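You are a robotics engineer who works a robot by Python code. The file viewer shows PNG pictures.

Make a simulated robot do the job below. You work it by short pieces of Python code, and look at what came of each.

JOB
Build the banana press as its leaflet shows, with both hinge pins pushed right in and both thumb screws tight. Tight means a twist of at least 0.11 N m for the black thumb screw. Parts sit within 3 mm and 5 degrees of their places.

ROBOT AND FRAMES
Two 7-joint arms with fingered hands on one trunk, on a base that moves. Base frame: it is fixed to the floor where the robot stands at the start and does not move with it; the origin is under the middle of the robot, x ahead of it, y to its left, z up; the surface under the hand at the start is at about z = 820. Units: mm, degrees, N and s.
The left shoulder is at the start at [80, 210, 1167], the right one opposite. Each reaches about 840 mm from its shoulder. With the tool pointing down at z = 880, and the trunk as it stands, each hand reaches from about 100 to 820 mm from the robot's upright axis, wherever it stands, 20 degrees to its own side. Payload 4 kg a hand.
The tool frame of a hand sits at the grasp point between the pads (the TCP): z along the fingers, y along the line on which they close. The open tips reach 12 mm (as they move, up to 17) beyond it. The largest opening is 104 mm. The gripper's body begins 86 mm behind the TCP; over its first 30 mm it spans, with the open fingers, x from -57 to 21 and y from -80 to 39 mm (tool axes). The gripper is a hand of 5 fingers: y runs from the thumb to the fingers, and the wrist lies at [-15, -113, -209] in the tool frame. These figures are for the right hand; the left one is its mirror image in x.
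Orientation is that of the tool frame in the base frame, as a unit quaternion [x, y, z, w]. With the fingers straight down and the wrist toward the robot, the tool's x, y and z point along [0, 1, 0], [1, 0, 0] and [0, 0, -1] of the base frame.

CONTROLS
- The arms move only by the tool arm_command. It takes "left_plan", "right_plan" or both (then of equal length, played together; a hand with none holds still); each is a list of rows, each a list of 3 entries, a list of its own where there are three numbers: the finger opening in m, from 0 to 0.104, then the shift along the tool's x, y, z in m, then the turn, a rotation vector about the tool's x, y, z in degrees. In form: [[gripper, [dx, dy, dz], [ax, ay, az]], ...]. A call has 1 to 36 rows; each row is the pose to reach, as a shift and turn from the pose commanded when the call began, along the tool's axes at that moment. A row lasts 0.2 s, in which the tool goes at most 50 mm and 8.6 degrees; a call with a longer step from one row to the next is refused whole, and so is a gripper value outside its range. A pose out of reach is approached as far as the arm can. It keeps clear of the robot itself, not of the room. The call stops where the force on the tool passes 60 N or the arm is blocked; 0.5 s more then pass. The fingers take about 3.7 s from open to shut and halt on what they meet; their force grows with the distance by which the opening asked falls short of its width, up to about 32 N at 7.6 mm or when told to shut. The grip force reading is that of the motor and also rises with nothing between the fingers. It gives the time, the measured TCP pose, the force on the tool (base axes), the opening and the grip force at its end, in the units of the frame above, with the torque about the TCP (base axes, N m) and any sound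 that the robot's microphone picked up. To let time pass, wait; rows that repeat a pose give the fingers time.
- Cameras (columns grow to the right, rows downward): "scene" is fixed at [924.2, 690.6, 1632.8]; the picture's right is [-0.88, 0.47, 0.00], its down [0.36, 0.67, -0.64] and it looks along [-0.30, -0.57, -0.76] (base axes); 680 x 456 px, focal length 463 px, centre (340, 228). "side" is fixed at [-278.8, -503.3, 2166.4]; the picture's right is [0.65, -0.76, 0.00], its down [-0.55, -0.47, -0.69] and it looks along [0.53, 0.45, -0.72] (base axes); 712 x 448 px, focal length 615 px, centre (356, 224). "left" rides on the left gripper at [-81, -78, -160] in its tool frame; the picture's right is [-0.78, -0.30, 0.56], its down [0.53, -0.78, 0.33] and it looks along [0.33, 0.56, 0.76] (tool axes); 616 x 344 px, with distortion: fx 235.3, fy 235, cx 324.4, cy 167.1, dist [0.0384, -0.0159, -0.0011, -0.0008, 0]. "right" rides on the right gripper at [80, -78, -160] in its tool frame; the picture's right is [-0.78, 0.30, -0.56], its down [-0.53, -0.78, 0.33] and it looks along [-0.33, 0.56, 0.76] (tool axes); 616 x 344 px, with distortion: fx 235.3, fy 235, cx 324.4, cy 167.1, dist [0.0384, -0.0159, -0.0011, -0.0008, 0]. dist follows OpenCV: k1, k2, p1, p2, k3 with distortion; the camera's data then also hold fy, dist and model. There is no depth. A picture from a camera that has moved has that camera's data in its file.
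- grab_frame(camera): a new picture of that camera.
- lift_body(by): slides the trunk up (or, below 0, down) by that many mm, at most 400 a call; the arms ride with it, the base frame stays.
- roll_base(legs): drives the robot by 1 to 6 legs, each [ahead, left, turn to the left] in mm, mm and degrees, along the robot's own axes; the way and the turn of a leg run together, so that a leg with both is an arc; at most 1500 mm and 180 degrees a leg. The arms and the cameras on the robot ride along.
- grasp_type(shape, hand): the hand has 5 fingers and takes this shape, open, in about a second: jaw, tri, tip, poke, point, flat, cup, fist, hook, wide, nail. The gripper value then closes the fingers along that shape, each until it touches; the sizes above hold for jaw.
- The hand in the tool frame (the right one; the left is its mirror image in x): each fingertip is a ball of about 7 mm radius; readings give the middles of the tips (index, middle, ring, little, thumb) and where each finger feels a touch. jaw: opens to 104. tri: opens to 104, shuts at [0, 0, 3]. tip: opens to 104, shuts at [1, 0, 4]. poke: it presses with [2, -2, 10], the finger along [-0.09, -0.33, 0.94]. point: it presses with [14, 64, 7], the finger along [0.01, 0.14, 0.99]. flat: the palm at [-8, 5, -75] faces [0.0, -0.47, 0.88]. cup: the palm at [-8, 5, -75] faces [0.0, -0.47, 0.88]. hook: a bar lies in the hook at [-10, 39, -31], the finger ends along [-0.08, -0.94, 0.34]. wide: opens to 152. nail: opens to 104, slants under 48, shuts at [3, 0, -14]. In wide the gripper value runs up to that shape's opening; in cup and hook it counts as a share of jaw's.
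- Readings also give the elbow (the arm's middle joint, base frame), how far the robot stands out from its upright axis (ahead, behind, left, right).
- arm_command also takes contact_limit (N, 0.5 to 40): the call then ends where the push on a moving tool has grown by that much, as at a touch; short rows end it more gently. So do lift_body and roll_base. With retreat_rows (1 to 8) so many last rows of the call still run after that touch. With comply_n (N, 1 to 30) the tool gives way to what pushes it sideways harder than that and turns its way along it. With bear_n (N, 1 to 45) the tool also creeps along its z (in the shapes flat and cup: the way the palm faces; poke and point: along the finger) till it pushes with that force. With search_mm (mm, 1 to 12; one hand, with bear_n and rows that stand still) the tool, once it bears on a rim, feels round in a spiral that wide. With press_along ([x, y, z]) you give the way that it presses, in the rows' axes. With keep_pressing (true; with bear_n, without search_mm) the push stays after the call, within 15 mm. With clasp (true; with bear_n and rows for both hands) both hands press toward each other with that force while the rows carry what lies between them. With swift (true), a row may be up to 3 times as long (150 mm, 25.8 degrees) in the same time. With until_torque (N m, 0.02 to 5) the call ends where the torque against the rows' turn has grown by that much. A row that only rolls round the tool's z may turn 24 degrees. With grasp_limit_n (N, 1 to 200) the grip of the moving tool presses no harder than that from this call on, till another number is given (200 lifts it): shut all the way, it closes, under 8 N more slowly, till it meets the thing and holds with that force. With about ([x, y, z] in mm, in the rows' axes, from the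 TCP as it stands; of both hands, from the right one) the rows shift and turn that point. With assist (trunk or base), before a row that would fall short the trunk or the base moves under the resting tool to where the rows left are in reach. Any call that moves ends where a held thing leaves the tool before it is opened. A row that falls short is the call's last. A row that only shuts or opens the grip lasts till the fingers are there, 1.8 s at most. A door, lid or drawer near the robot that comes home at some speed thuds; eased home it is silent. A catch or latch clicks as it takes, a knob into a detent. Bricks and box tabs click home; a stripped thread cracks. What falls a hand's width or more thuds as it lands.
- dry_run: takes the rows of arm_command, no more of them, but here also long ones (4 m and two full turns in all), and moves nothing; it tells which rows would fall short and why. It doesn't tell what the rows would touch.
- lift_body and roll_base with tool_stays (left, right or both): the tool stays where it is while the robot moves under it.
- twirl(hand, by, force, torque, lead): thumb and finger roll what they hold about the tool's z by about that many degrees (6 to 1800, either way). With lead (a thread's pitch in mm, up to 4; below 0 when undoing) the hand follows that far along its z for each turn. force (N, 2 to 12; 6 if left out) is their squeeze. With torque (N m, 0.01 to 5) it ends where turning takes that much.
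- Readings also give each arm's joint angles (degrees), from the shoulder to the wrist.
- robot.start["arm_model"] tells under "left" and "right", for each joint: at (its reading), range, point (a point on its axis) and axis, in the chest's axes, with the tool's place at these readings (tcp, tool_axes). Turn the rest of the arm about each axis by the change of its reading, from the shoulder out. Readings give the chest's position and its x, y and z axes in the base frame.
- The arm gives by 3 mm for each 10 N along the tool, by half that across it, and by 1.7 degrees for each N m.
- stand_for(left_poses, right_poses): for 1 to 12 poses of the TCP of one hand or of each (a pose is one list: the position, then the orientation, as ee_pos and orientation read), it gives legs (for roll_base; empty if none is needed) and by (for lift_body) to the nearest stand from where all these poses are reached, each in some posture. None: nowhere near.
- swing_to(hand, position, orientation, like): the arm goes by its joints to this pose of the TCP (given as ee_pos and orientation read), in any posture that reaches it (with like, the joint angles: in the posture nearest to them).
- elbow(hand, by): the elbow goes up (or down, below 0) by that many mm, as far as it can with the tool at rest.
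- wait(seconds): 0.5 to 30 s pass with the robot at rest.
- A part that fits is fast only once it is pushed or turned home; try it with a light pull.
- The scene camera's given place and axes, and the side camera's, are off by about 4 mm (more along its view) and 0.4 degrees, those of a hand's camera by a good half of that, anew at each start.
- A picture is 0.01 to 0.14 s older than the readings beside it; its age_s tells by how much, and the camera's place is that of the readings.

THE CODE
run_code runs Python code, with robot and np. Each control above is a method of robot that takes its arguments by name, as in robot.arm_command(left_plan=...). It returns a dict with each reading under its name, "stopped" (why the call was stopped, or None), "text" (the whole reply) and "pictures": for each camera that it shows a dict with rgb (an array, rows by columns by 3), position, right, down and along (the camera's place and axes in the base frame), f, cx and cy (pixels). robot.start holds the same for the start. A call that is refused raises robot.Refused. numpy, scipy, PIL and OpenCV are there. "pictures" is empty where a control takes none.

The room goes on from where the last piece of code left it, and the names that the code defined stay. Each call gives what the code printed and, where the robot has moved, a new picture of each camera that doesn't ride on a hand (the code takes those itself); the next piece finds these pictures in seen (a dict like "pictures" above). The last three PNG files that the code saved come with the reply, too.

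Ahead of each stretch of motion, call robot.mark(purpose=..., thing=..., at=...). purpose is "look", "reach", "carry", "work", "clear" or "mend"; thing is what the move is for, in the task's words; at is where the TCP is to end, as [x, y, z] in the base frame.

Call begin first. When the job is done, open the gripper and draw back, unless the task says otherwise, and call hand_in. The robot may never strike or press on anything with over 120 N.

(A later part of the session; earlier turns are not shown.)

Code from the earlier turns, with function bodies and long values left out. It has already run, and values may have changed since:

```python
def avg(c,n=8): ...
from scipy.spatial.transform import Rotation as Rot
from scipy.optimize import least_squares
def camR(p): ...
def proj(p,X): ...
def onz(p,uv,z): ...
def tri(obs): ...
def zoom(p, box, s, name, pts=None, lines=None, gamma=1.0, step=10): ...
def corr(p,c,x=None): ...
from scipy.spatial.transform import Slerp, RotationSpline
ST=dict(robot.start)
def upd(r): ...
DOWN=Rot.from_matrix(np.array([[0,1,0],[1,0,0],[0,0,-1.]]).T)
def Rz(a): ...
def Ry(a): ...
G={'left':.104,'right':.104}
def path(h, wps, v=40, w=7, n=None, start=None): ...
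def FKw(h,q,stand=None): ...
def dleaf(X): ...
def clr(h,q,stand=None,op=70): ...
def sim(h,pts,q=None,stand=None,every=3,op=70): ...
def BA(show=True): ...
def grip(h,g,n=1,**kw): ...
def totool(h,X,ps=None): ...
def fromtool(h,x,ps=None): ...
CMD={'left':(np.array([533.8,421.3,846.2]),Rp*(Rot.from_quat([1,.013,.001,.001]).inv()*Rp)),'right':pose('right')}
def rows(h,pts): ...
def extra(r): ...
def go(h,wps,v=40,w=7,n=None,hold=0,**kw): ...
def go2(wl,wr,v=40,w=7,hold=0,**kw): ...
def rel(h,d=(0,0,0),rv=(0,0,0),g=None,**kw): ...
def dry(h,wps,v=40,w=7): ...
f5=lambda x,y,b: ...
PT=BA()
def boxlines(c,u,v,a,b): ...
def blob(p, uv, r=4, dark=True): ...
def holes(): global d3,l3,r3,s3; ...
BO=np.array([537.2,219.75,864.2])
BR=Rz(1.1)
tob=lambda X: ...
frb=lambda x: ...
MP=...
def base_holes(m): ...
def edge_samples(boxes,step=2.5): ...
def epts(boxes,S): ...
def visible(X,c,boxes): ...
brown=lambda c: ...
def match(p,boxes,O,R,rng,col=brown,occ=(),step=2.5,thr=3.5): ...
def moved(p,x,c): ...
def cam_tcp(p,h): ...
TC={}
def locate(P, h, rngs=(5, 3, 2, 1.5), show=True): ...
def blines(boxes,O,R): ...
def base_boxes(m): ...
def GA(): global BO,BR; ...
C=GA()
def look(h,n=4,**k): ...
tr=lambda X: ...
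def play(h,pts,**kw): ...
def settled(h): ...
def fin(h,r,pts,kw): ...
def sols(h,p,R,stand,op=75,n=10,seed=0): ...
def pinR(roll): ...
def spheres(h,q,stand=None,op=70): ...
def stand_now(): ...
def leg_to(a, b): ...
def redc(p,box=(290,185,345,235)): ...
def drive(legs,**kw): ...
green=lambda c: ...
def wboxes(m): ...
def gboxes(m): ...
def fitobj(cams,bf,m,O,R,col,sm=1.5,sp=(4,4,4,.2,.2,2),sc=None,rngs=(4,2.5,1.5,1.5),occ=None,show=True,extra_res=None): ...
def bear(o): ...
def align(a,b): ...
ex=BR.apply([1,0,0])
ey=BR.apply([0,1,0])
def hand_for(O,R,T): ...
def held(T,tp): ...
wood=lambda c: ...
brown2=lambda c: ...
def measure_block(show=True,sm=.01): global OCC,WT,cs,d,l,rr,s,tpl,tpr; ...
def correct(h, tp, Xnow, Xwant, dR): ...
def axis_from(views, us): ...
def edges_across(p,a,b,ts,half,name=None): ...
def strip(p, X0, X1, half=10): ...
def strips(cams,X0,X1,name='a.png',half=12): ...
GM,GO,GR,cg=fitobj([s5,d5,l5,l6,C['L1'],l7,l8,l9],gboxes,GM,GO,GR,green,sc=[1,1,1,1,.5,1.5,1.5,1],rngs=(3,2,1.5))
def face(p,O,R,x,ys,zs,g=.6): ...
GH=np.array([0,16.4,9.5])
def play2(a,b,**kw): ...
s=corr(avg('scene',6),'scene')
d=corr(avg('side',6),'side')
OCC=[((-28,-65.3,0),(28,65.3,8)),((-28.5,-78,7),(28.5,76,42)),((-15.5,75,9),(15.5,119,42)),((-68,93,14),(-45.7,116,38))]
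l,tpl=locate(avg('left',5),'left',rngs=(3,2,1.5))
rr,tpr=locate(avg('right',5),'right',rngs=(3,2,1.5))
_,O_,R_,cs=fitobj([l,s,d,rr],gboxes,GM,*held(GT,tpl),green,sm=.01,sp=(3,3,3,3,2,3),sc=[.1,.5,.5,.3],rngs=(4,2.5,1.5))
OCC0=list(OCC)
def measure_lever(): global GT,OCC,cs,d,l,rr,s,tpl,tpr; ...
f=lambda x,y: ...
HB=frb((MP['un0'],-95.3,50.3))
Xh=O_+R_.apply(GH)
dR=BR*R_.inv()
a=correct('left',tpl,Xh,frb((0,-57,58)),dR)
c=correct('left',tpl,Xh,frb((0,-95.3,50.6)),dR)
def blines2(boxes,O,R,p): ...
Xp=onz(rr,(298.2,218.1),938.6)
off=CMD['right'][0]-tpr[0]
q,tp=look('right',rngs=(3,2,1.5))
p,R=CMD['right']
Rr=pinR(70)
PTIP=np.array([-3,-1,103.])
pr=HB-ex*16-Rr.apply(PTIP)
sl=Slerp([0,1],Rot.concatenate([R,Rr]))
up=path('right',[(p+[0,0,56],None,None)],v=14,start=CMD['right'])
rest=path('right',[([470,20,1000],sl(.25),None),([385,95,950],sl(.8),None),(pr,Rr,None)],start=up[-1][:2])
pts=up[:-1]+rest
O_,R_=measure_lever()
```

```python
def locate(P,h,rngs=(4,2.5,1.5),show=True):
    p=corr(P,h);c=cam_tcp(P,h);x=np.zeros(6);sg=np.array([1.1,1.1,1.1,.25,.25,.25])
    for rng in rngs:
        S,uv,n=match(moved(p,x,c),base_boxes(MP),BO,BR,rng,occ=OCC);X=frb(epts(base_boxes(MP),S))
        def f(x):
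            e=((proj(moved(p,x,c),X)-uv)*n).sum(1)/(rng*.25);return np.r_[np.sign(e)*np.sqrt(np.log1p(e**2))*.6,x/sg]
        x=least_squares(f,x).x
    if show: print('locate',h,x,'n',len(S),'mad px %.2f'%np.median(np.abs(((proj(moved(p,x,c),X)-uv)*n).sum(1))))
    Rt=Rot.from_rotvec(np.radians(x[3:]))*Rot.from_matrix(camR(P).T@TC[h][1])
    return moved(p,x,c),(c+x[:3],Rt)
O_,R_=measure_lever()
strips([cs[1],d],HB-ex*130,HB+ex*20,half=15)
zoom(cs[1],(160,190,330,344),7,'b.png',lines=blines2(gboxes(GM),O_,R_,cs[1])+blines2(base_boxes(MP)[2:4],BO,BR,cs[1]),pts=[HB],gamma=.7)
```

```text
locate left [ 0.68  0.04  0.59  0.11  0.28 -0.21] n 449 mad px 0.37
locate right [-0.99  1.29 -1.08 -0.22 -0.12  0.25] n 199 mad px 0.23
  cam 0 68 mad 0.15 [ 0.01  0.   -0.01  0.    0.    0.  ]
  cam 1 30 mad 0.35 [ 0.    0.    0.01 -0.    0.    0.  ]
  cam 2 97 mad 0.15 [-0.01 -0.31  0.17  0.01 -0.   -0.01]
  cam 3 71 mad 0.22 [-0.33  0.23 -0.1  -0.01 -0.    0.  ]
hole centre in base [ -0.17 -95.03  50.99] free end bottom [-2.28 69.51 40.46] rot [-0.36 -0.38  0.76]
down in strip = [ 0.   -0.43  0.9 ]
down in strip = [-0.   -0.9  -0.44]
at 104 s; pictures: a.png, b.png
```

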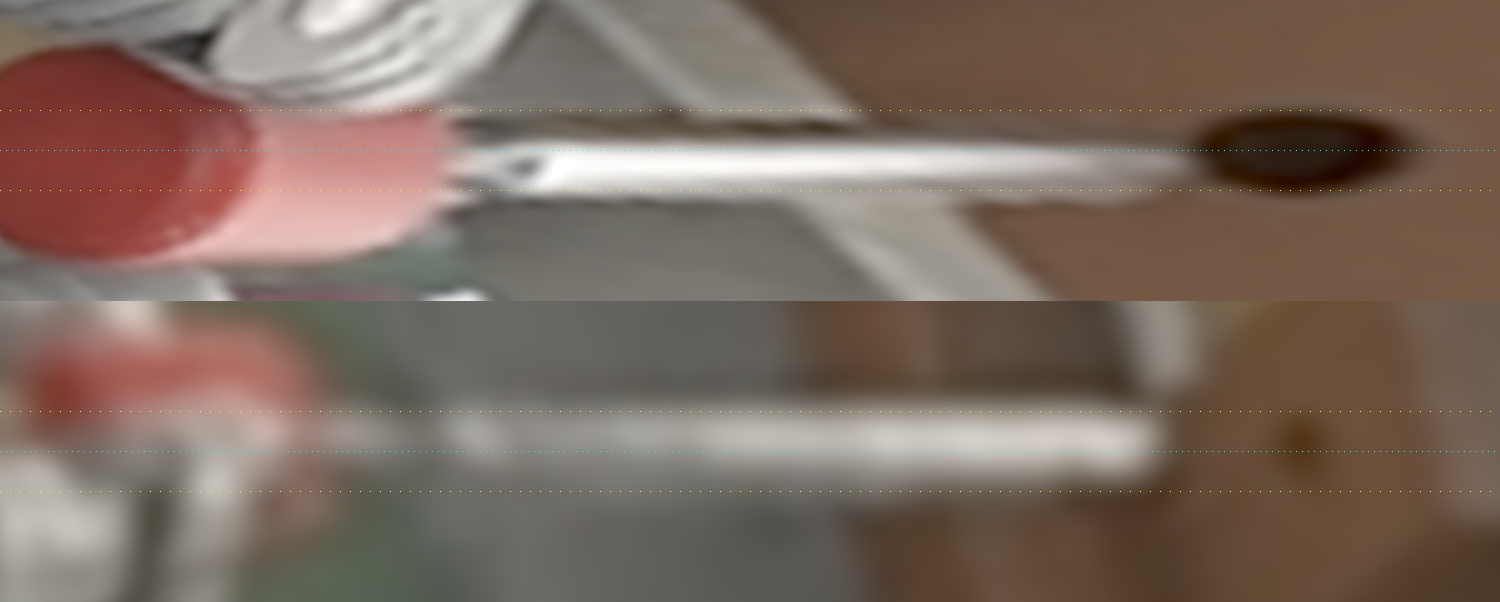

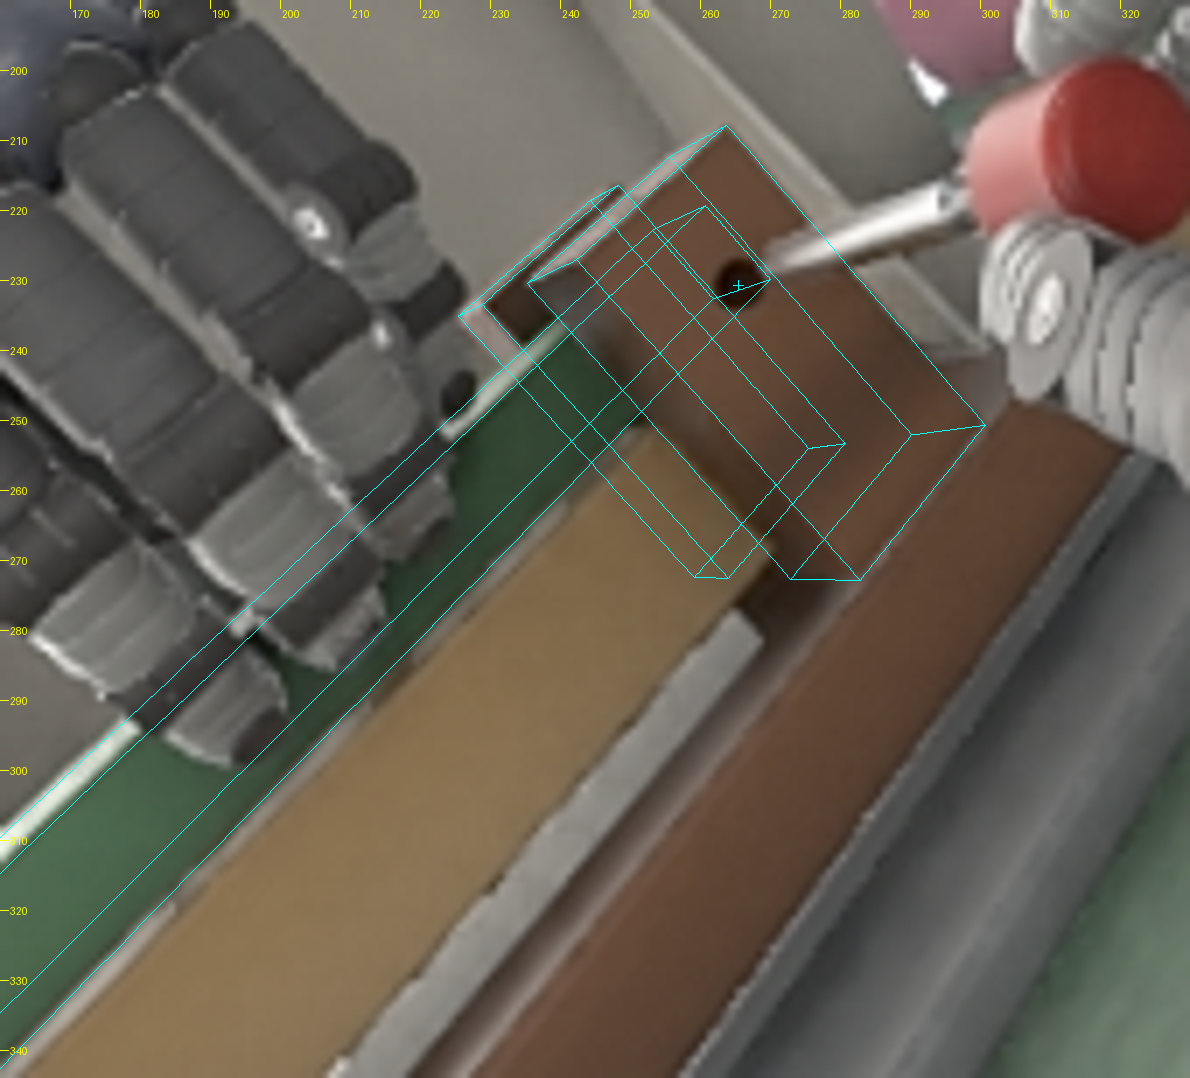

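```python
p,R=CMD['right'];pB0=p.copy();dv=ey*.7+[0,0,-.8]
robot.mark(purpose="work",thing="second hinge pin",at=(p+ex*101).tolist())
r=go('right',[(p+ex*8+dv,None,None),(p+ex*105+dv,None,None)],v=4.6,contact_limit=4)
print((CMD['right'][0]-pB0)@ex, ST['left_wrist_force'])
O_,R_=measure_lever()
print('tcp',tob(tpr[0]))
strips([cs[1],cs[0],d],HB-ex*60,HB+ex*95,half=15)
zoom(cs[1],(220,150,380,290),8,'b.png',pts=[HB],gamma=.7)
```

```text
right t 109.2 p [475.6 122.5 915.8] y [0.017, -0.938, 0.345] z [1.0, 0.016, -0.006] F [-2.8, -1.0, -1.2] T [0.01, 0.0, 0.01] open 12.7 gf 12.2 stop stopped in row 25 (right hand): the force on the tool changed by as much as was asked; the commanded pose now lies on the row's line, as far along as the tool got
   settled-target [-3.75 -1.62 -3.52] [-0.44  0.15 -0.12] q [-41.6, 16.1, -8.8, 52.8, 44.1, 42.8, 34.3]
   > left_touch: [[-5.6, 15.2, 5.0], [9.7, 13.9, 5.7], [27.6, 12.7, 2.2], -, [-1.0, -16.2, 3.1]]
   > right_touch: [[5.6, 7.5, 3.5], [-5.4, 8.1, 5.0], -, -, [0.0, -11.0, 2.7]]
   > stopped in row 25 (right hand): the force on the tool changed by as much as was asked; the commanded pose now lies on the row's line, as far along as the tool got
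101.25006844129771 [-0.7, 0.4, -0.7]
locate left [ 0.66  0.13  0.44  0.08  0.33 -0.17] n 432 mad px 0.40
locate right [-0.41  0.88  1.   -0.08 -0.12  0.04] n 127 mad px 0.21
  cam 0 69 mad 0.17 [ 0.01  0.01 -0.   -0.    0.   -0.  ]
  cam 1 21 mad 0.66 [-0.   -0.   -0.01 -0.   -0.    0.  ]
  cam 2 99 mad 0.18 [-0.1  -0.48  0.33  0.03 -0.    0.01]
  cam 3 65 mad 0.21 [-0.11  0.23  0.04 -0.    0.   -0.01]
hole centre in base [ -0.04 -95.06  51.04] free end bottom [-2.07 69.55 41.77] rot [ 0.08 -0.37  0.72]
tcp [-63.73 -95.23  50.05]
down in strip = [-0.   -0.43  0.9 ]
down in strip = [-0.   -0.75  0.66]
down in strip = [ 0.   -0.9  -0.44]
at 109 s; pictures: scene, side, a.png, b.png
```

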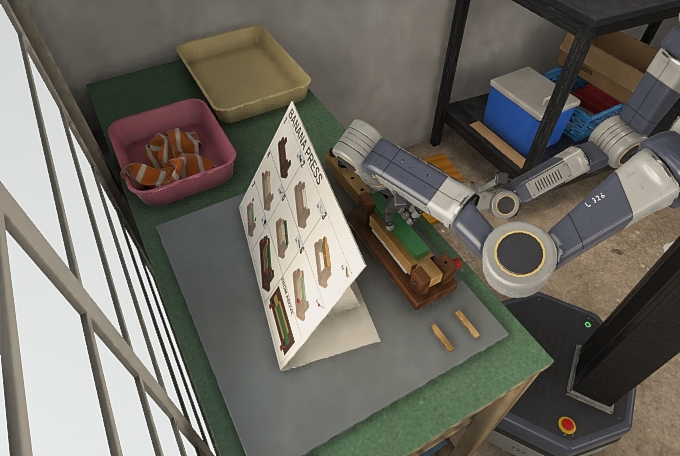

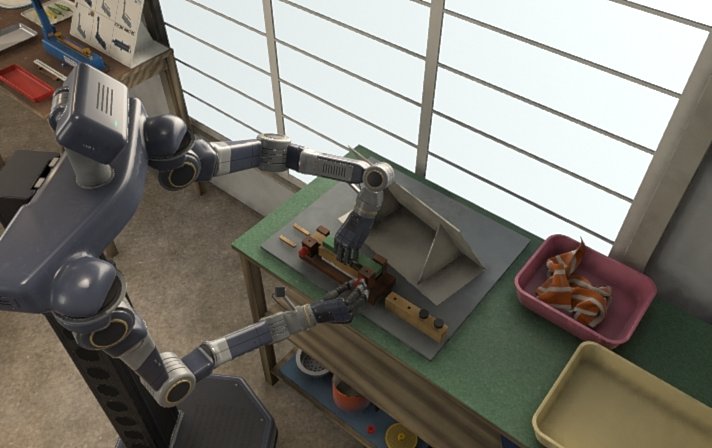

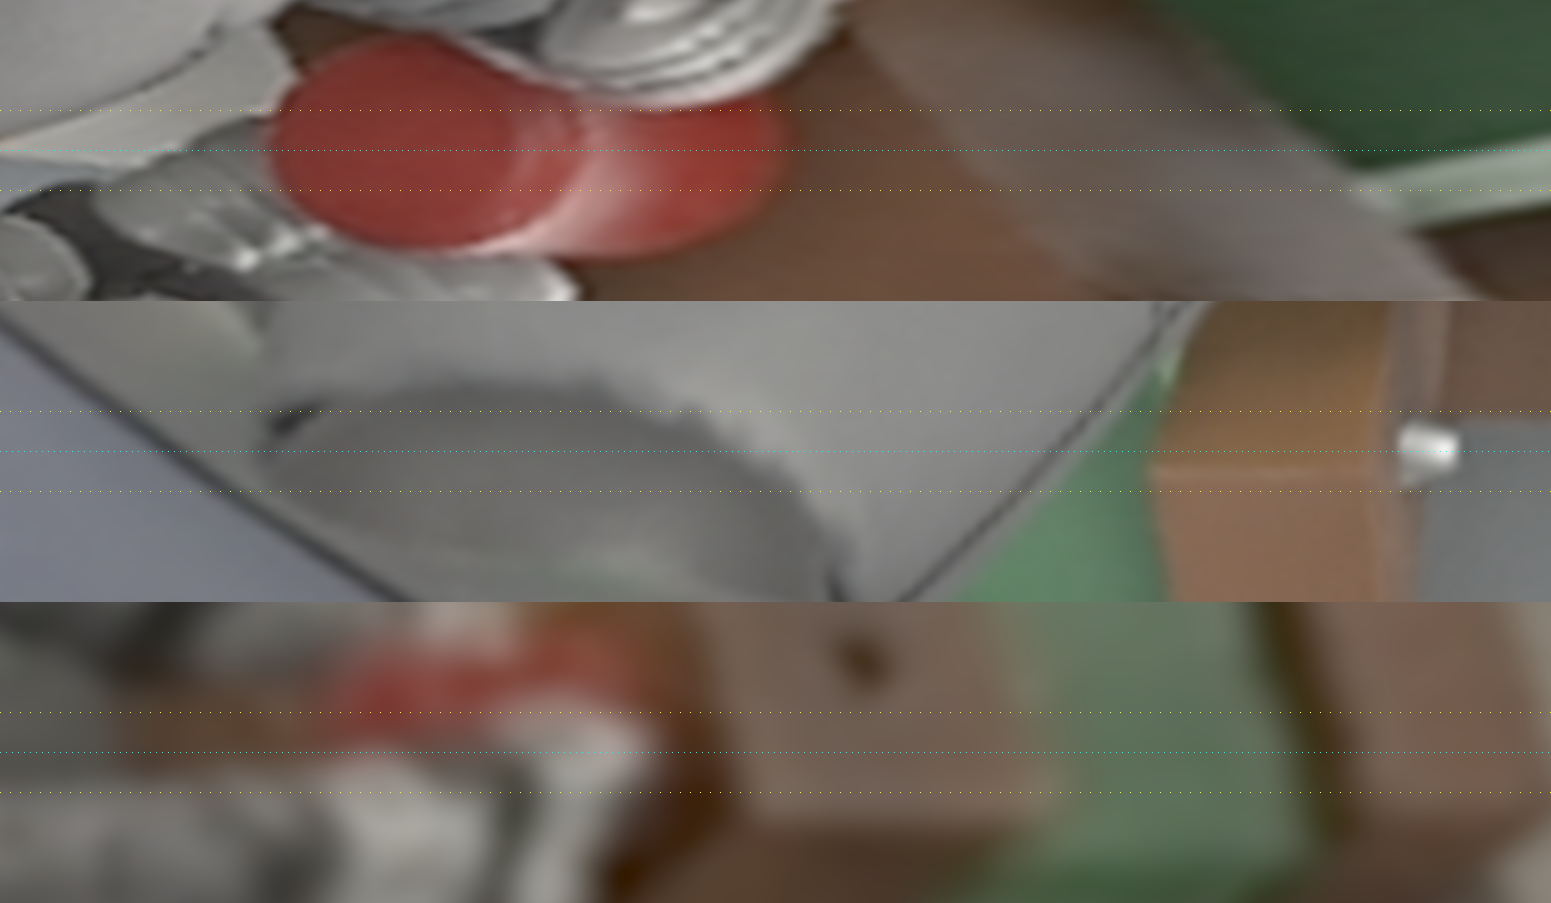

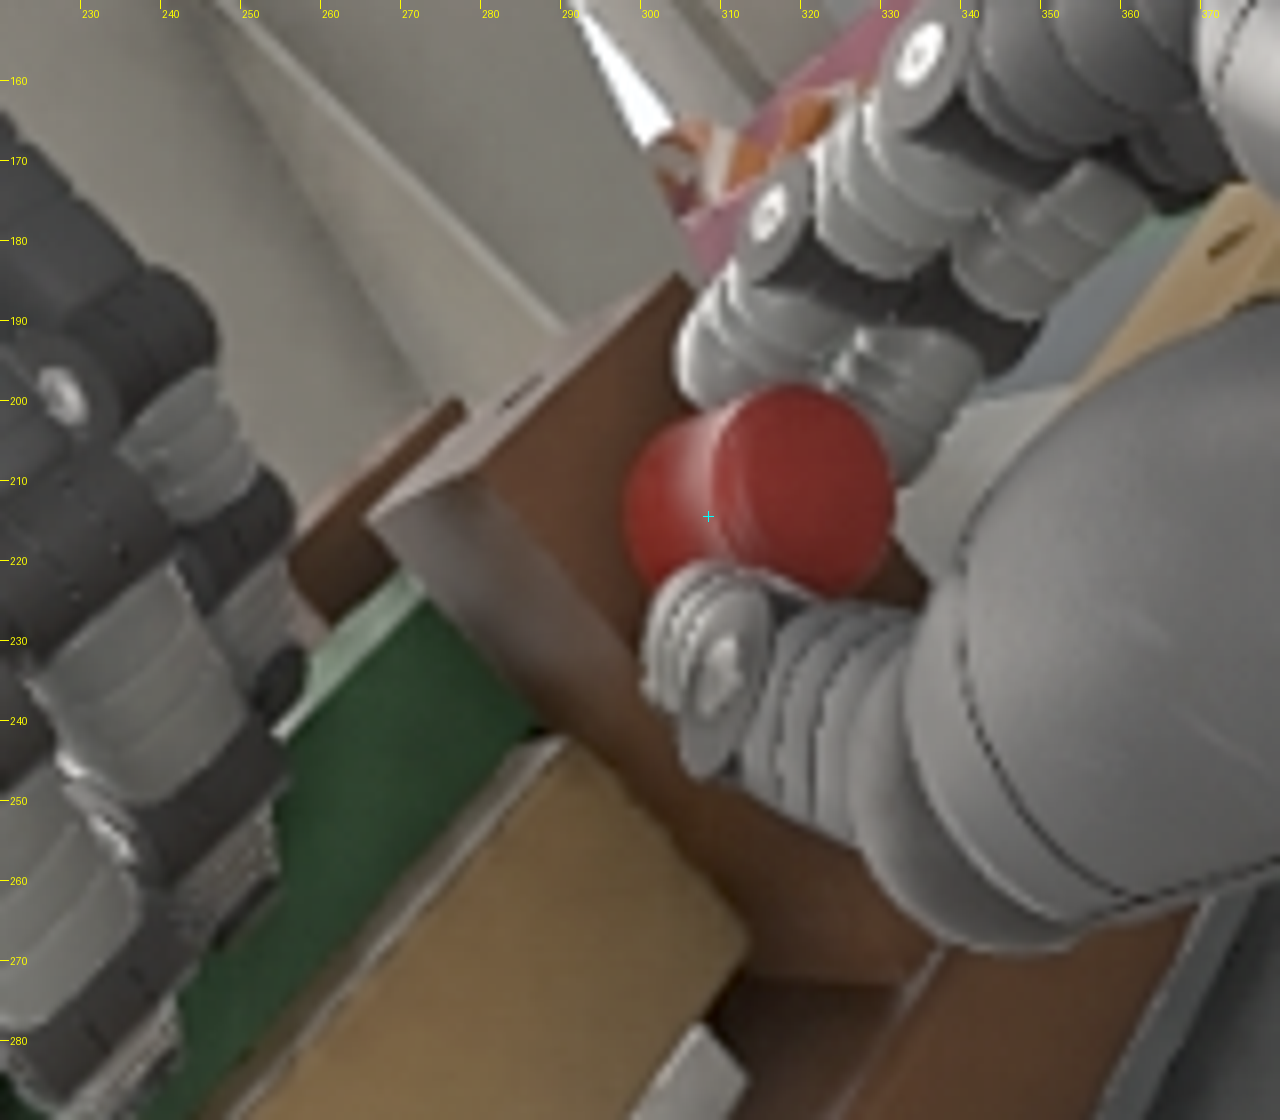

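```python
pL,RL=CMD['left'];pR,RR=CMD['right']
robot.mark(purpose="clear",thing="green lever and second hinge pin",at=[540,585,965])
p2=pL+ex*.9+[0,0,-.3];R2=Rz(-.6)*RL
a=[(p2,R2,0)]+[(p2,R2,.046)]*5+[(p2+[0,0,4],R2,.046)]
b=[(pR-ex*.6,RR,.036)]*6+[(pR-ex*8,RR,.038)]
r=play2(a,b)
Rleft=Rz(-95)*Ry(-15)*DOWN
wl=[(p2+[-2,4,35],None,.048),([525,330,985],Slerp([0,1],Rot.concatenate([R2,Rleft]))(.3),.05),([540,585,965],Rleft,.05)]
Rs=Rz(-20)*DOWN;sl=Slerp([0,1],Rot.concatenate([RR,Rs]))
wr=[(pR-ex*35+[0,0,3],None,.042),([440,90,950],sl(.4),.045),([503,55,950],Rs,.046)]
dry('left',wl);dry('right',wr);sim('left',path('left',wl,start=CMD['left']),every=3,op=48);sim('right',path('right',wr,start=CMD['right']),every=4,op=45);
```

```text
left t 112.0 p [536.6 204.9 929.2] y [-0.994, 0.031, -0.103] z [0.103, 0.003, -0.995] F [-0.4, -0.4, 0.7] T [0.03, 0.0, 0.0] open 45.1 gf 0.1 stop None
   settled-target [-1.77  0.93 -1.97] [ 0.02 -0.14  0.59] q [44.7, 67.2, -73.8, 62.5, 91.7, -103.7, -107.7]
right t 112.0 p [467.4 121.1 917.3] y [0.017, -0.937, 0.348] z [1.0, 0.017, -0.003] F [0.5, 1.0, -0.2] T [-0.01, -0.02, -0.01] open 36.4 gf 0.0 stop None
   settled-target [-0.19 -0.94 -1.94] [-0.34  0.1  -0.14] q [-41.1, 14.4, -8.7, 55.0, 43.7, 42.2, 34.2]
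left hand would fall short: row 11, 12, 13, 14, 15, 16, 17 (row 11: joint 1, 6 at its end (1 is at the shoulder); short by 15.0 mm and 3.0 degrees; another posture of the arm reaches the last pose; with assist the robot looks for a place from which the rows are in reach)
left fingertips at the last pose, as now bent (base frame): [[525.0, 556.0, 969.0], [542.0, 555.0, 969.0], [558.0, 554.0, 972.0], [574.0, 554.0, 986.0], [536.0, 616.0, 954.0]]
every row is in reach
right fingertips at the last pose, as now bent (base frame): [[531.0, 55.0, 945.0], [525.0, 38.0, 945.0], [489.0, 34.0, 1005.0], [484.0, 23.0, 1011.0], [479.0, 64.0, 946.0]]
0 [538. 205. 943.] q [  44.   69.  -73.   61.   92. -105. -108.] err 0.0 elb [ 539.  471. 1133.] wrist 34
3 [529. 261. 979.] q [  58.   65.  -68.   78.   95. -108.  -96.] err 0.0 elb [ 532.  539. 1116.] wrist 68
6 [525. 356. 985.] q [  82.   53.  -63.   93.   93. -112.  -85.] err 0.0 elb [ 466.  628. 1060.] wrist 84
9 [526. 437. 984.] q [ 103.   46.  -61.   98.   93. -115.  -83.] err 0.0 elb [ 395.  675. 1034.] palm 139
12 [530. 514. 978.] q [ 107.   47.  -56.   89.   92. -115.  -79.] err 46.6 elb [ 383.  685. 1035.] palm 136
15 [539. 579. 966.] q [ 107.   37.  -36.   84.   77. -115.  -80.] err 78.8 elb [359. 647. 998.] palm 174
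16 [540. 585. 965.] q [ 107.   35.  -33.   85.   74. -115.  -81.] err 79.7 elb [354. 639. 992.] fing 181
0 [453. 124. 919.] q [-40.  12.  -9.  58.  43.  41.  34.] err 0.0 elb [-44. 260. 951.] fing 252
4 [440. 109. 939.] q [-36.   6.  -3.  77.  43.  14.  20.] err 0.0 elb [-74. 269. 948.] fing 245
8 [441.  87. 950.] q [-48.  14.  24.  87.  27. -28.   9.] err 0.0 elb [-31. 275. 953.] fing 225
12 [459.  71. 950.] q [-40.  29.  18.  81.  15. -54.  -0.] err 0.0 elb [ 41. 245. 977.] fing 191
16 [494.  57. 950.] q [-37.  49.  10.  60.  -0. -68.  -5.] err 0.0 elb [ 120.  209. 1037.] palm 143
18 [503.  55. 950.] q [-37.  54.   8.  52.  -3. -69.  -5.] err 0.0 elb [ 137.  203. 1057.] palm 130
at 112 s; pictures: scene, side
```

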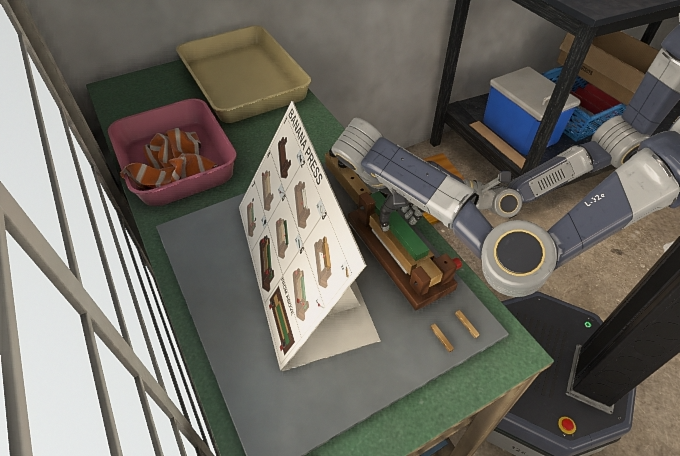

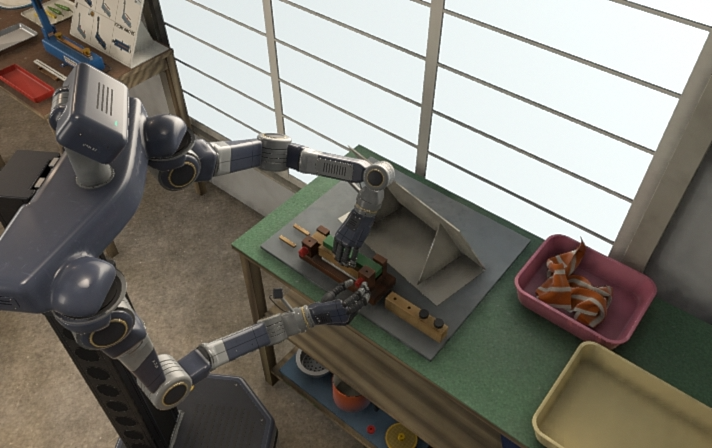

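```python
Rleft=Rz(-80)*Ry(-20)*DOWN
wl=[(p2+[-2,4,32],None,.048),([545,255,980],Slerp([0,1],Rot.concatenate([R2,Rleft]))(.35),.05),([570,300,985],Rleft,.05)]
Rs=Rz(-20)*DOWN;sl=Slerp([0,1],Rot.concatenate([RR,Rs]))
wr=[(pR-ex*35+[0,0,3],None,.042),([445,60,950],sl(.45),.045),([520,-35,950],Rs,.046)]
dry('left',wl);dry('right',wr);ql=sim('left',path('left',wl,start=CMD['left']),every=4,op=48);qr=sim('right',path('right',wr,start=CMD['right']),every=4,op=45)
st=stand_now();lg=leg_to(st,(50,300,-12));print(lg)
for i in range(6):
    st[2]+=lg[2]/12;st[:2]+=Rz(st[2]).apply([lg[0]/6,lg[1]/6,0])[:2];st[2]+=lg[2]/12
    c=clr('left',ql,(*st,1249),50);k=min(c,key=c.get);print(np.round(st),np.round(FKw('left',ql,(*st,1249))[0]),k,c[k])
for nm,p,R in[('sc2',PT['sc2'],Rs),('B',frb(base_holes(MP)['Bn_h'])+[0,0,45],Rs),('A',frb(base_holes(MP)['An_h'])+[0,0,45],Rz(15)*DOWN)]:
    print(nm);sols('right',p,R,(50,300,-12,1249),30,n=3)
```

```text
every row is in reach
left fingertips at the last pose, as now bent (base frame): [[566.0, 271.0, 992.0], [582.0, 274.0, 992.0], [598.0, 277.0, 995.0], [613.0, 283.0, 1008.0], [561.0, 330.0, 972.0]]
every row is in reach
right fingertips at the last pose, as now bent (base frame): [[549.0, -35.0, 945.0], [542.0, -52.0, 945.0], [506.0, -56.0, 1005.0], [501.0, -67.0, 1012.0], [496.0, -26.0, 946.0]]
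0 [538. 206. 943.] q [  44.   68.  -73.   62.   92. -105. -108.] err 0.0 elb [ 539.  471. 1133.] wrist 34
4 [540. 234. 975.] q [  54.   64.  -64.   72.   92. -106.  -94.] err 0.0 elb [ 529.  519. 1107.] cuff 53
8 [547. 262. 981.] q [  65.   49.  -51.   85.   83. -104.  -78.] err 0.0 elb [ 477.  559. 1043.] wrist 56
12 [555. 282. 984.] q [  69.   35.  -38.   95.   74. -103.  -67.] err 0.0 elb [417. 559. 995.] cuff 75
16 [565. 296. 985.] q [ 73.  23. -30. 105.  64. -96. -55.] err 0.0 elb [356. 548. 965.] palm 84
19 [570. 300. 985.] q [ 74.  17. -28. 110.  59. -91. -49.] err 0.0 elb [326. 540. 956.] palm 82
0 [453. 124. 919.] q [-40.  12.  -9.  58.  43.  41.  34.] err 0.0 elb [-44. 260. 951.] fing 252
4 [441. 103. 937.] q [-34.   7.  -4.  75.  38.  16.  25.] err 0.0 elb [-71. 268. 948.] fing 244
8 [445.  60. 950.] q [-28.  16.   4.  84.  30. -29.  11.] err 0.0 elb [-27. 246. 955.] fing 217
12 [466.  20. 950.] q [-22.  34.  -1.  73.  23. -51.   1.] err 0.0 elb [ 40. 190. 988.] fing 177
16 [509. -25. 950.] q [-22.  60.  -9.  40.  16. -59.  -7.] err 0.0 elb [ 122.  132. 1082.] palm 118
18 [520. -35. 950.] q [-24.  68. -10.  26.  15. -57.  -9.] err 0.0 elb [ 143.  126. 1119.] palm 103
[96.85487167725817, -133.58694661409046, 43.9]
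[ 37. 435. -49.] [578. 345. 987.] palm 85
[ 32. 407. -41.] [580. 387. 987.] palm 96
[ 32. 380. -34.] [578. 430. 987.] fing 115
[ 34. 352. -27.] [570. 471. 987.] fing 144
[ 40. 326. -19.] [556. 512. 987.] fing 182
[ 50. 300. -12.] [538. 550. 987.] fing 219
sc2
     (987, [-27, 31, 55, 90, -12, -74, -24], 'palm', 132, 181)
     (998, [55, 35, -62, 90, 19, -71, 21], 'palm', 132, 181)
     (1172, [59, 74, -107, 90, 41, -51, 60], 'palm', 132, 181)
B
     (971, [-25, 26, 1, 107, -20, -100, 23], 'palm', 124, 187)
     (1050, [26, 50, -71, 107, 17, -101, 62], 'palm', 124, 187)
     (1088, [28, 58, -79, 107, 25, -98, 70], 'palm', 124, 187)
A
     (989, [-24, 34, -28, 93, 0, -90, 26], 'palm', 159, 227)
     (1034, [-4, 46, -60, 93, 17, -87, 43], 'palm', 159, 227)
     (1059, [-1, 52, -69, 93, 22, -85, 50], 'palm', 159, 227)
at 112 s; pictures: scene, side
```

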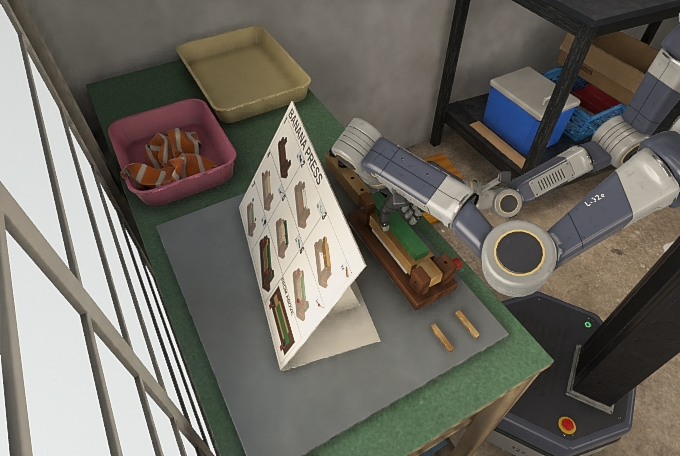

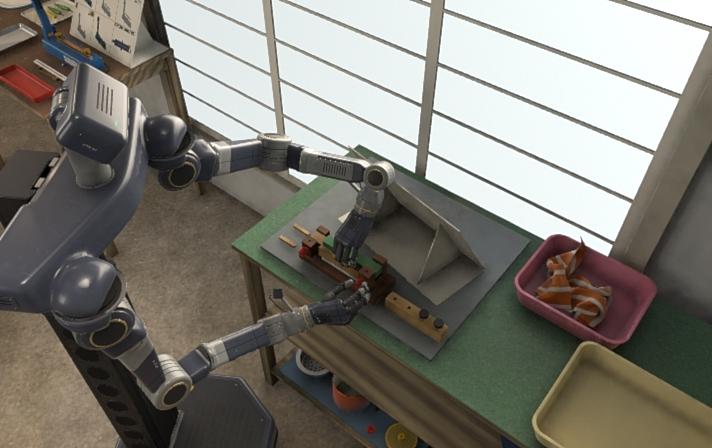

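```python
robot.mark(purpose="reach",thing="first thumb screw",at=[528,-47,888])
r=go2(wl,wr)
offL=CMD['left'][0]-settled('left')[0]
r=drive([leg_to(stand_now(),(45,305,-15))],tool_stays='right')
CMD['left']=(settled('left')[0]+Rz(41).apply(offL),CMD['left'][1])
r=upd(robot.grasp_type(shape='tip',hand='right'));G['right']=.104;print(ST['right_fingertips'],ST['right_joint angles'],ST['right_opening'])
Og=frb((0,-111.7,40.8));OCC=OCC0+[((-16,-113,40),(16,70,61)),((-68,-107,38),(-45.7,-83,62))]
q,tp=look('right');rq6=q
s=corr(avg('scene',6),'scene');d=corr(avg('side',6),'side');l=corr(avg('left',4),'left')
_,Og,Rg_,cs=fitobj([q,s,d],gboxes,GM,Og,BR,green,sm=.01,sp=(1,1,1,1,1,1),sc=[.1,.5,.5],rngs=(2.5,1.5),occ=base_boxes(MP));print(tob(Og+Rg_.apply(GH)),tob(Og+Rg_.apply([0,181,0])))
zoom(q,(0,60,400,344),3.5,'a.png',pts=[PT['sc1'],PT['sc2']],gamma=.7,step=20)
zoom(s,(310,130,480,320),7,'b.png',gamma=.7)
zoom(l,(0,0,616,344),2.2,'c.png',gamma=.7,step=20)
```

```text
left t 116.4 p [566.3 301.3 985.1] y [0.172, -0.923, 0.345] z [0.069, -0.338, -0.939] F [-0.8, -0.6, -0.5] T [0.0, 0.02, 0.03] open 47.5 gf 0.2 stop None
   settled-target [-4.9   1.09 -0.16] [-0.08 -0.13  0.68] q [102.2, 24.9, -62.8, 112.5, 67.3, -80.2, -42.3]
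right t 116.4 p [523.3 -35.7 949.5] y [0.94, -0.341, -0.003] z [-0.005, -0.003, -1.0] F [0.0, 0.8, 0.3] T [0.03, 0.0, -0.02] open 43.7 gf 0.0 stop None
   settled-target [ 3.86 -0.82 -1.74] [-0.13  0.23  0.04] q [-25.5, 68.1, -2.9, 26.4, 8.8, -58.0, -10.7]
[ 50.4 309.6 -14. ] 122.7 None [52.6, 305.4, 1248.0]
left [549.06 540.85 985.  ] [-8.54 -4.38  0.54] [ 0.18 -0.2   0.42]
right [520. -35. 950.] [10.55 12.73 -1.85] [-0.08 -0.12  1.17]
[[0.9, 57.9, 2.1], [-8.3, -2.9, -44.7], [-25.1, -7.6, -56.9], [-36.8, -8.9, -62.5], [0.8, -58.9, 2.5]] [-4.2, 26.7, 4.8, 98.5, -4.6, -87.9, 2.6] 94.4
locate right [ 0.48 -0.5   0.31  0.17 -0.14  0.15] n 306 mad px 0.21
tcp [531.05 -22.41 948.59] in base [ -10.31 -242.16   83.36] cmd-true [-11.05 -12.59   1.41] [-0.06  0.25 -1.35]
  cam 0 38 mad 0.25 [-0.    0.01  0.    0.   -0.   -0.  ]
  cam 1 114 mad 0.13 [ 0.2  -0.2   0.02  0.   -0.01 -0.  ]
  cam 2 77 mad 0.19 [-0.06  0.02 -0.01 -0.    0.    0.  ]
[  0.06 -95.14  50.81] [-0.82 69.34 39.56]
at 126 s; pictures: scene, side, a.png, b.png, c.png
```

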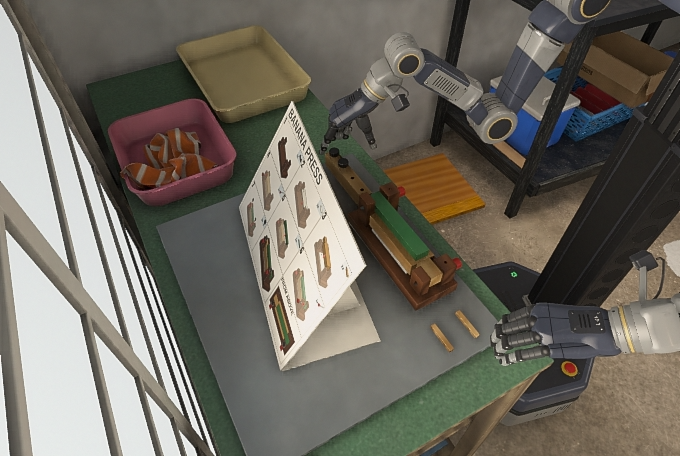

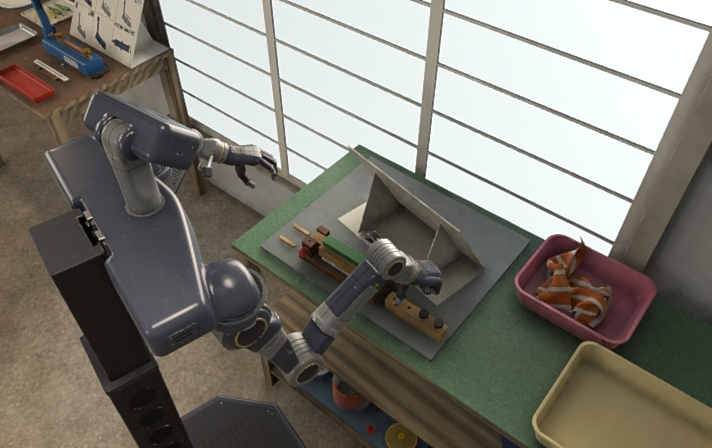

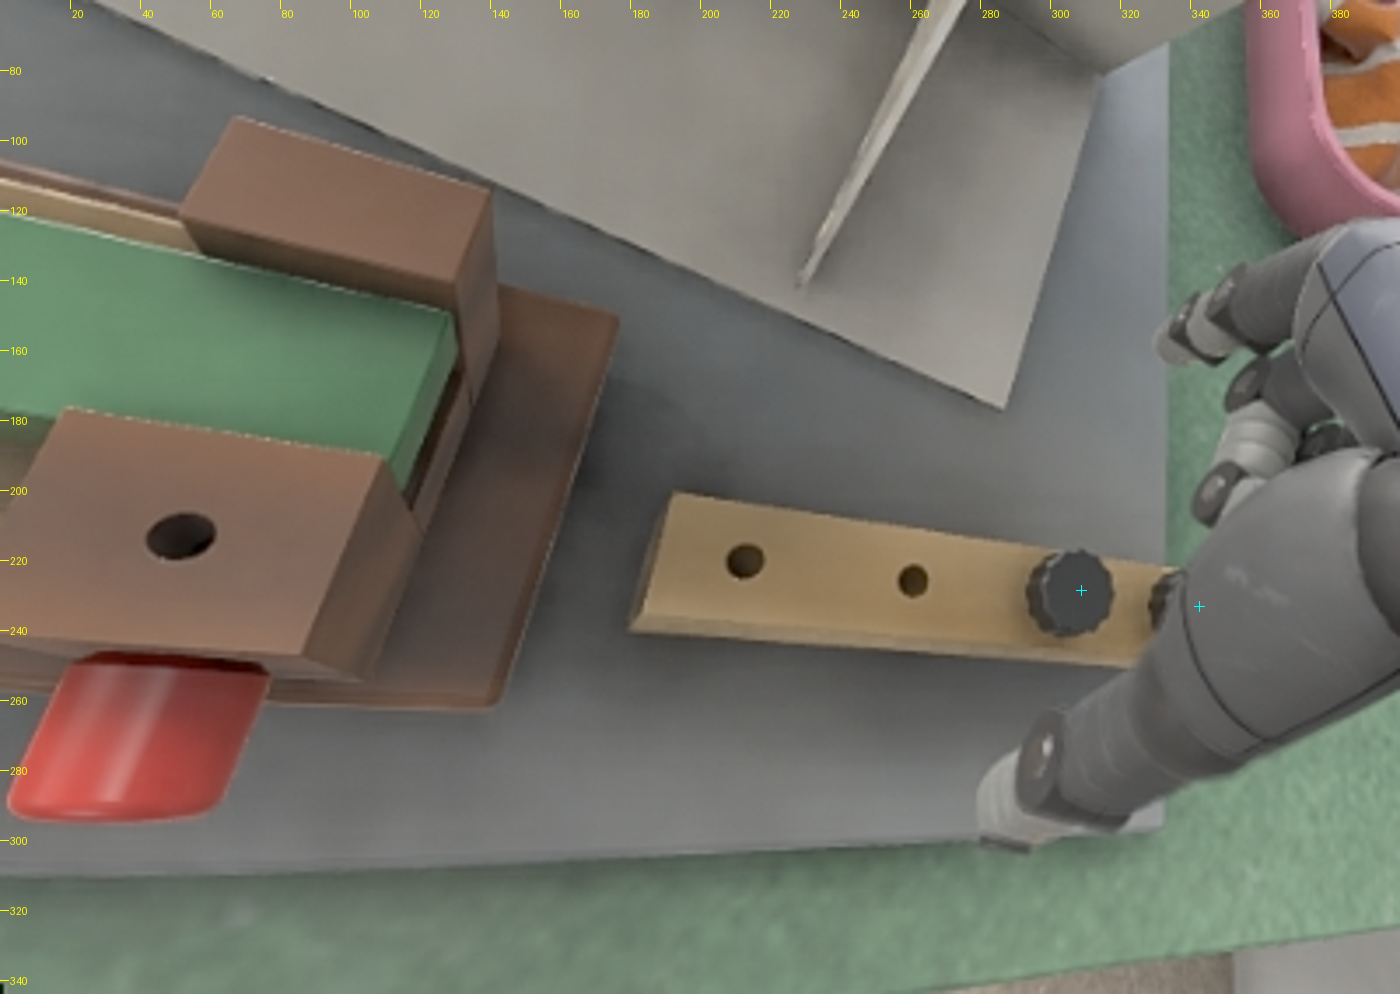

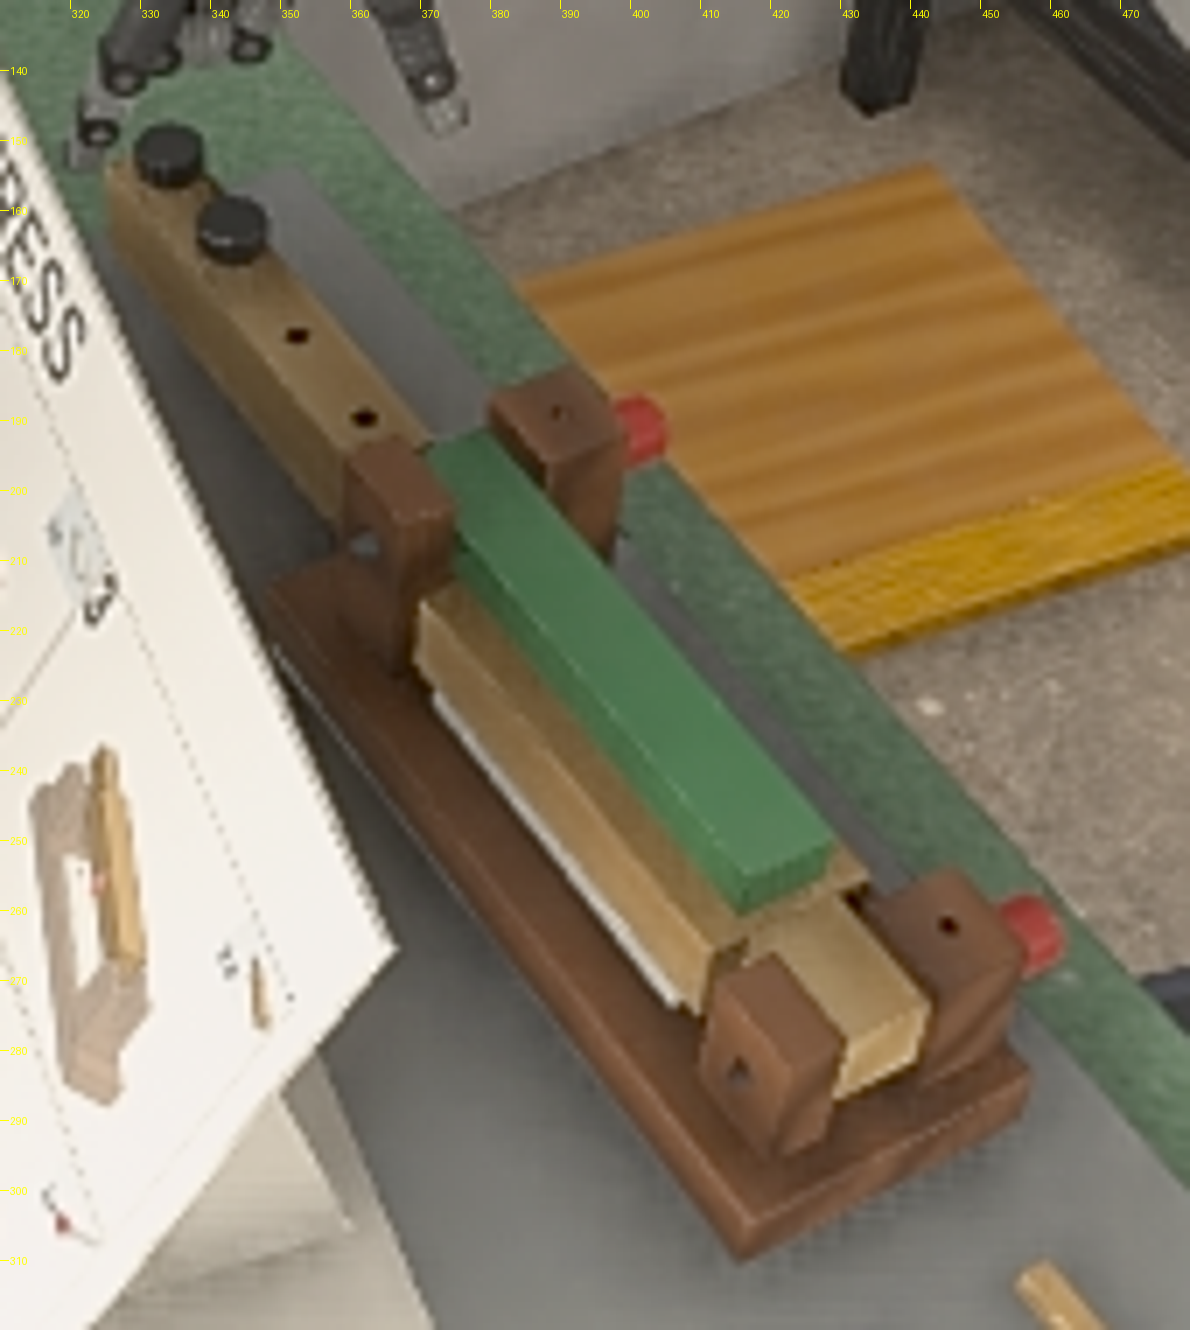

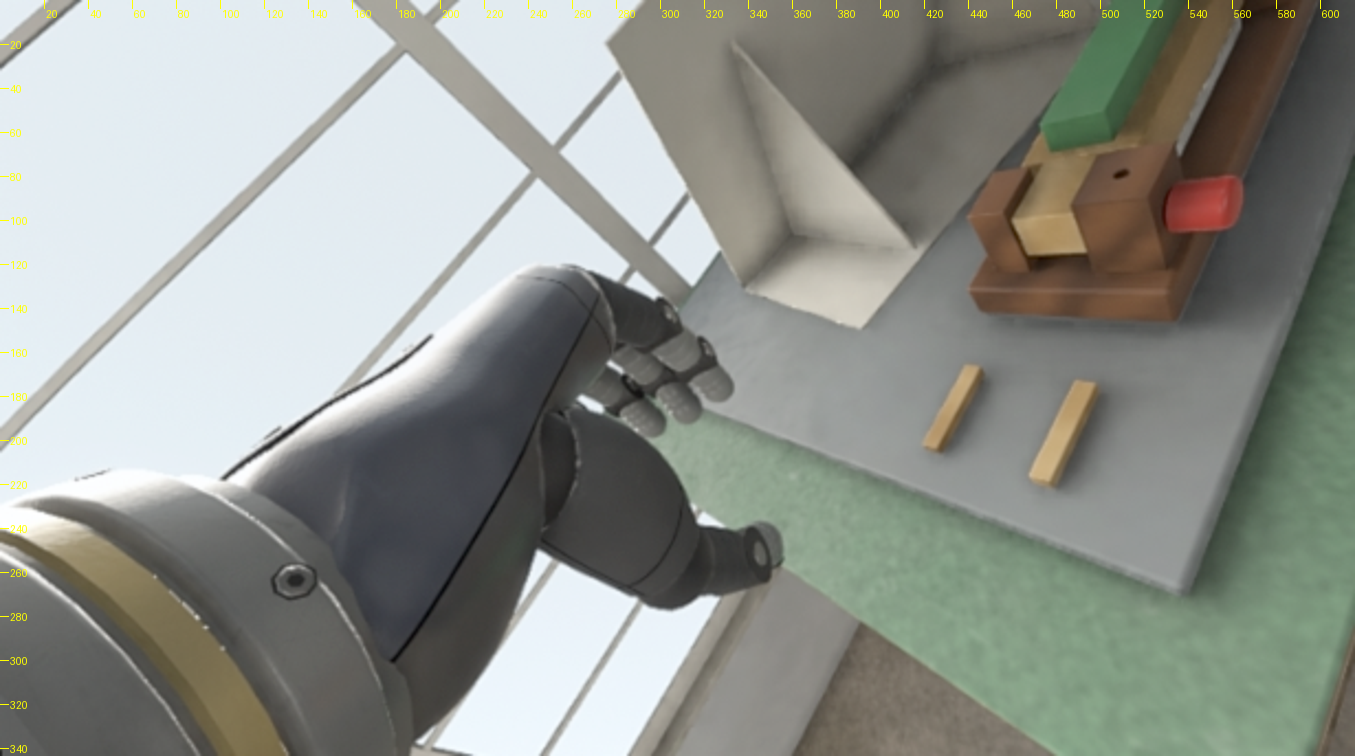

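```python
CMD['right']=settled('right')
X,e=tri([(rq6,(307.3,229.0)),(C['R0'],(216.2,227.2)),(C['S0'],(343.1,161.5)),(C['D0'],(424,313))]);print(X,e)
Xs=onz(rq6,(307.3,229.0),888.3);print(Xs,'holes',onz(rq6,blob(rq6,(213,220),7),872),onz(rq6,blob(rq6,(261,226),6),872))
strips([rq6],HB-ex*35,HB+ex*30,half=20,name='b.png')
Xs=(Xs+X)/2
ps=Xs-Rs.apply([1,-.7,0])+[0,0,-1.2]
r=go('right',[(ps+[0,0,15],Rs,.042)],n=9)
q,tp=look('right');print(ST['right_fingertips'])
zoom(q,(260,170,380,270),10,'a.png',pts=[Xs]+[Xs+13*np.array([np.cos(a),np.sin(a),0]) for a in np.arange(0,6.28,.785)],gamma=.55)
```

```text
[528.14 -47.15 888.06] [[1.2, -0.3], [0.0, -0.1], [-0.0, 0.3], [-0.4, 0.1]]
[527.66 -45.64 888.3 ] holes [526.54  43.19 872.  ] [527.24  -1.47 872.  ]
down in strip = [ 0.   -0.97 -0.23]
right t 130.8 p [527.7 -48.4 904. ] y [0.941, -0.339, -0.002] z [-0.003, -0.002, -1.0] F [0.6, 0.7, -0.3] T [0.01, -0.04, -0.01] open 43.7 gf 2.0 stop None
   settled-target [-0.47 -0.31  0.89] [-0.07  0.19  0.26] q [-1.6, 22.4, 6.3, 94.2, -3.0, -79.5, 0.2]
locate right [-0.54 -0.25 -0.31  0.1  -0.01  0.01] n 213 mad px 0.42
tcp [527.2  -48.13 902.56] in base [ -14.6  -267.86   37.35] cmd-true [ 1.01  0.56 -0.58] [-0.03 -0.18 -0.27]
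[[-0.1, 26.8, 3.3], [-9.3, -3.9, -47.1], [-25.1, -7.3, -55.0], [-37.0, -8.4, -60.8], [0.2, -31.3, 3.6]]
at 131 s; pictures: scene, side, b.png, a.png
```

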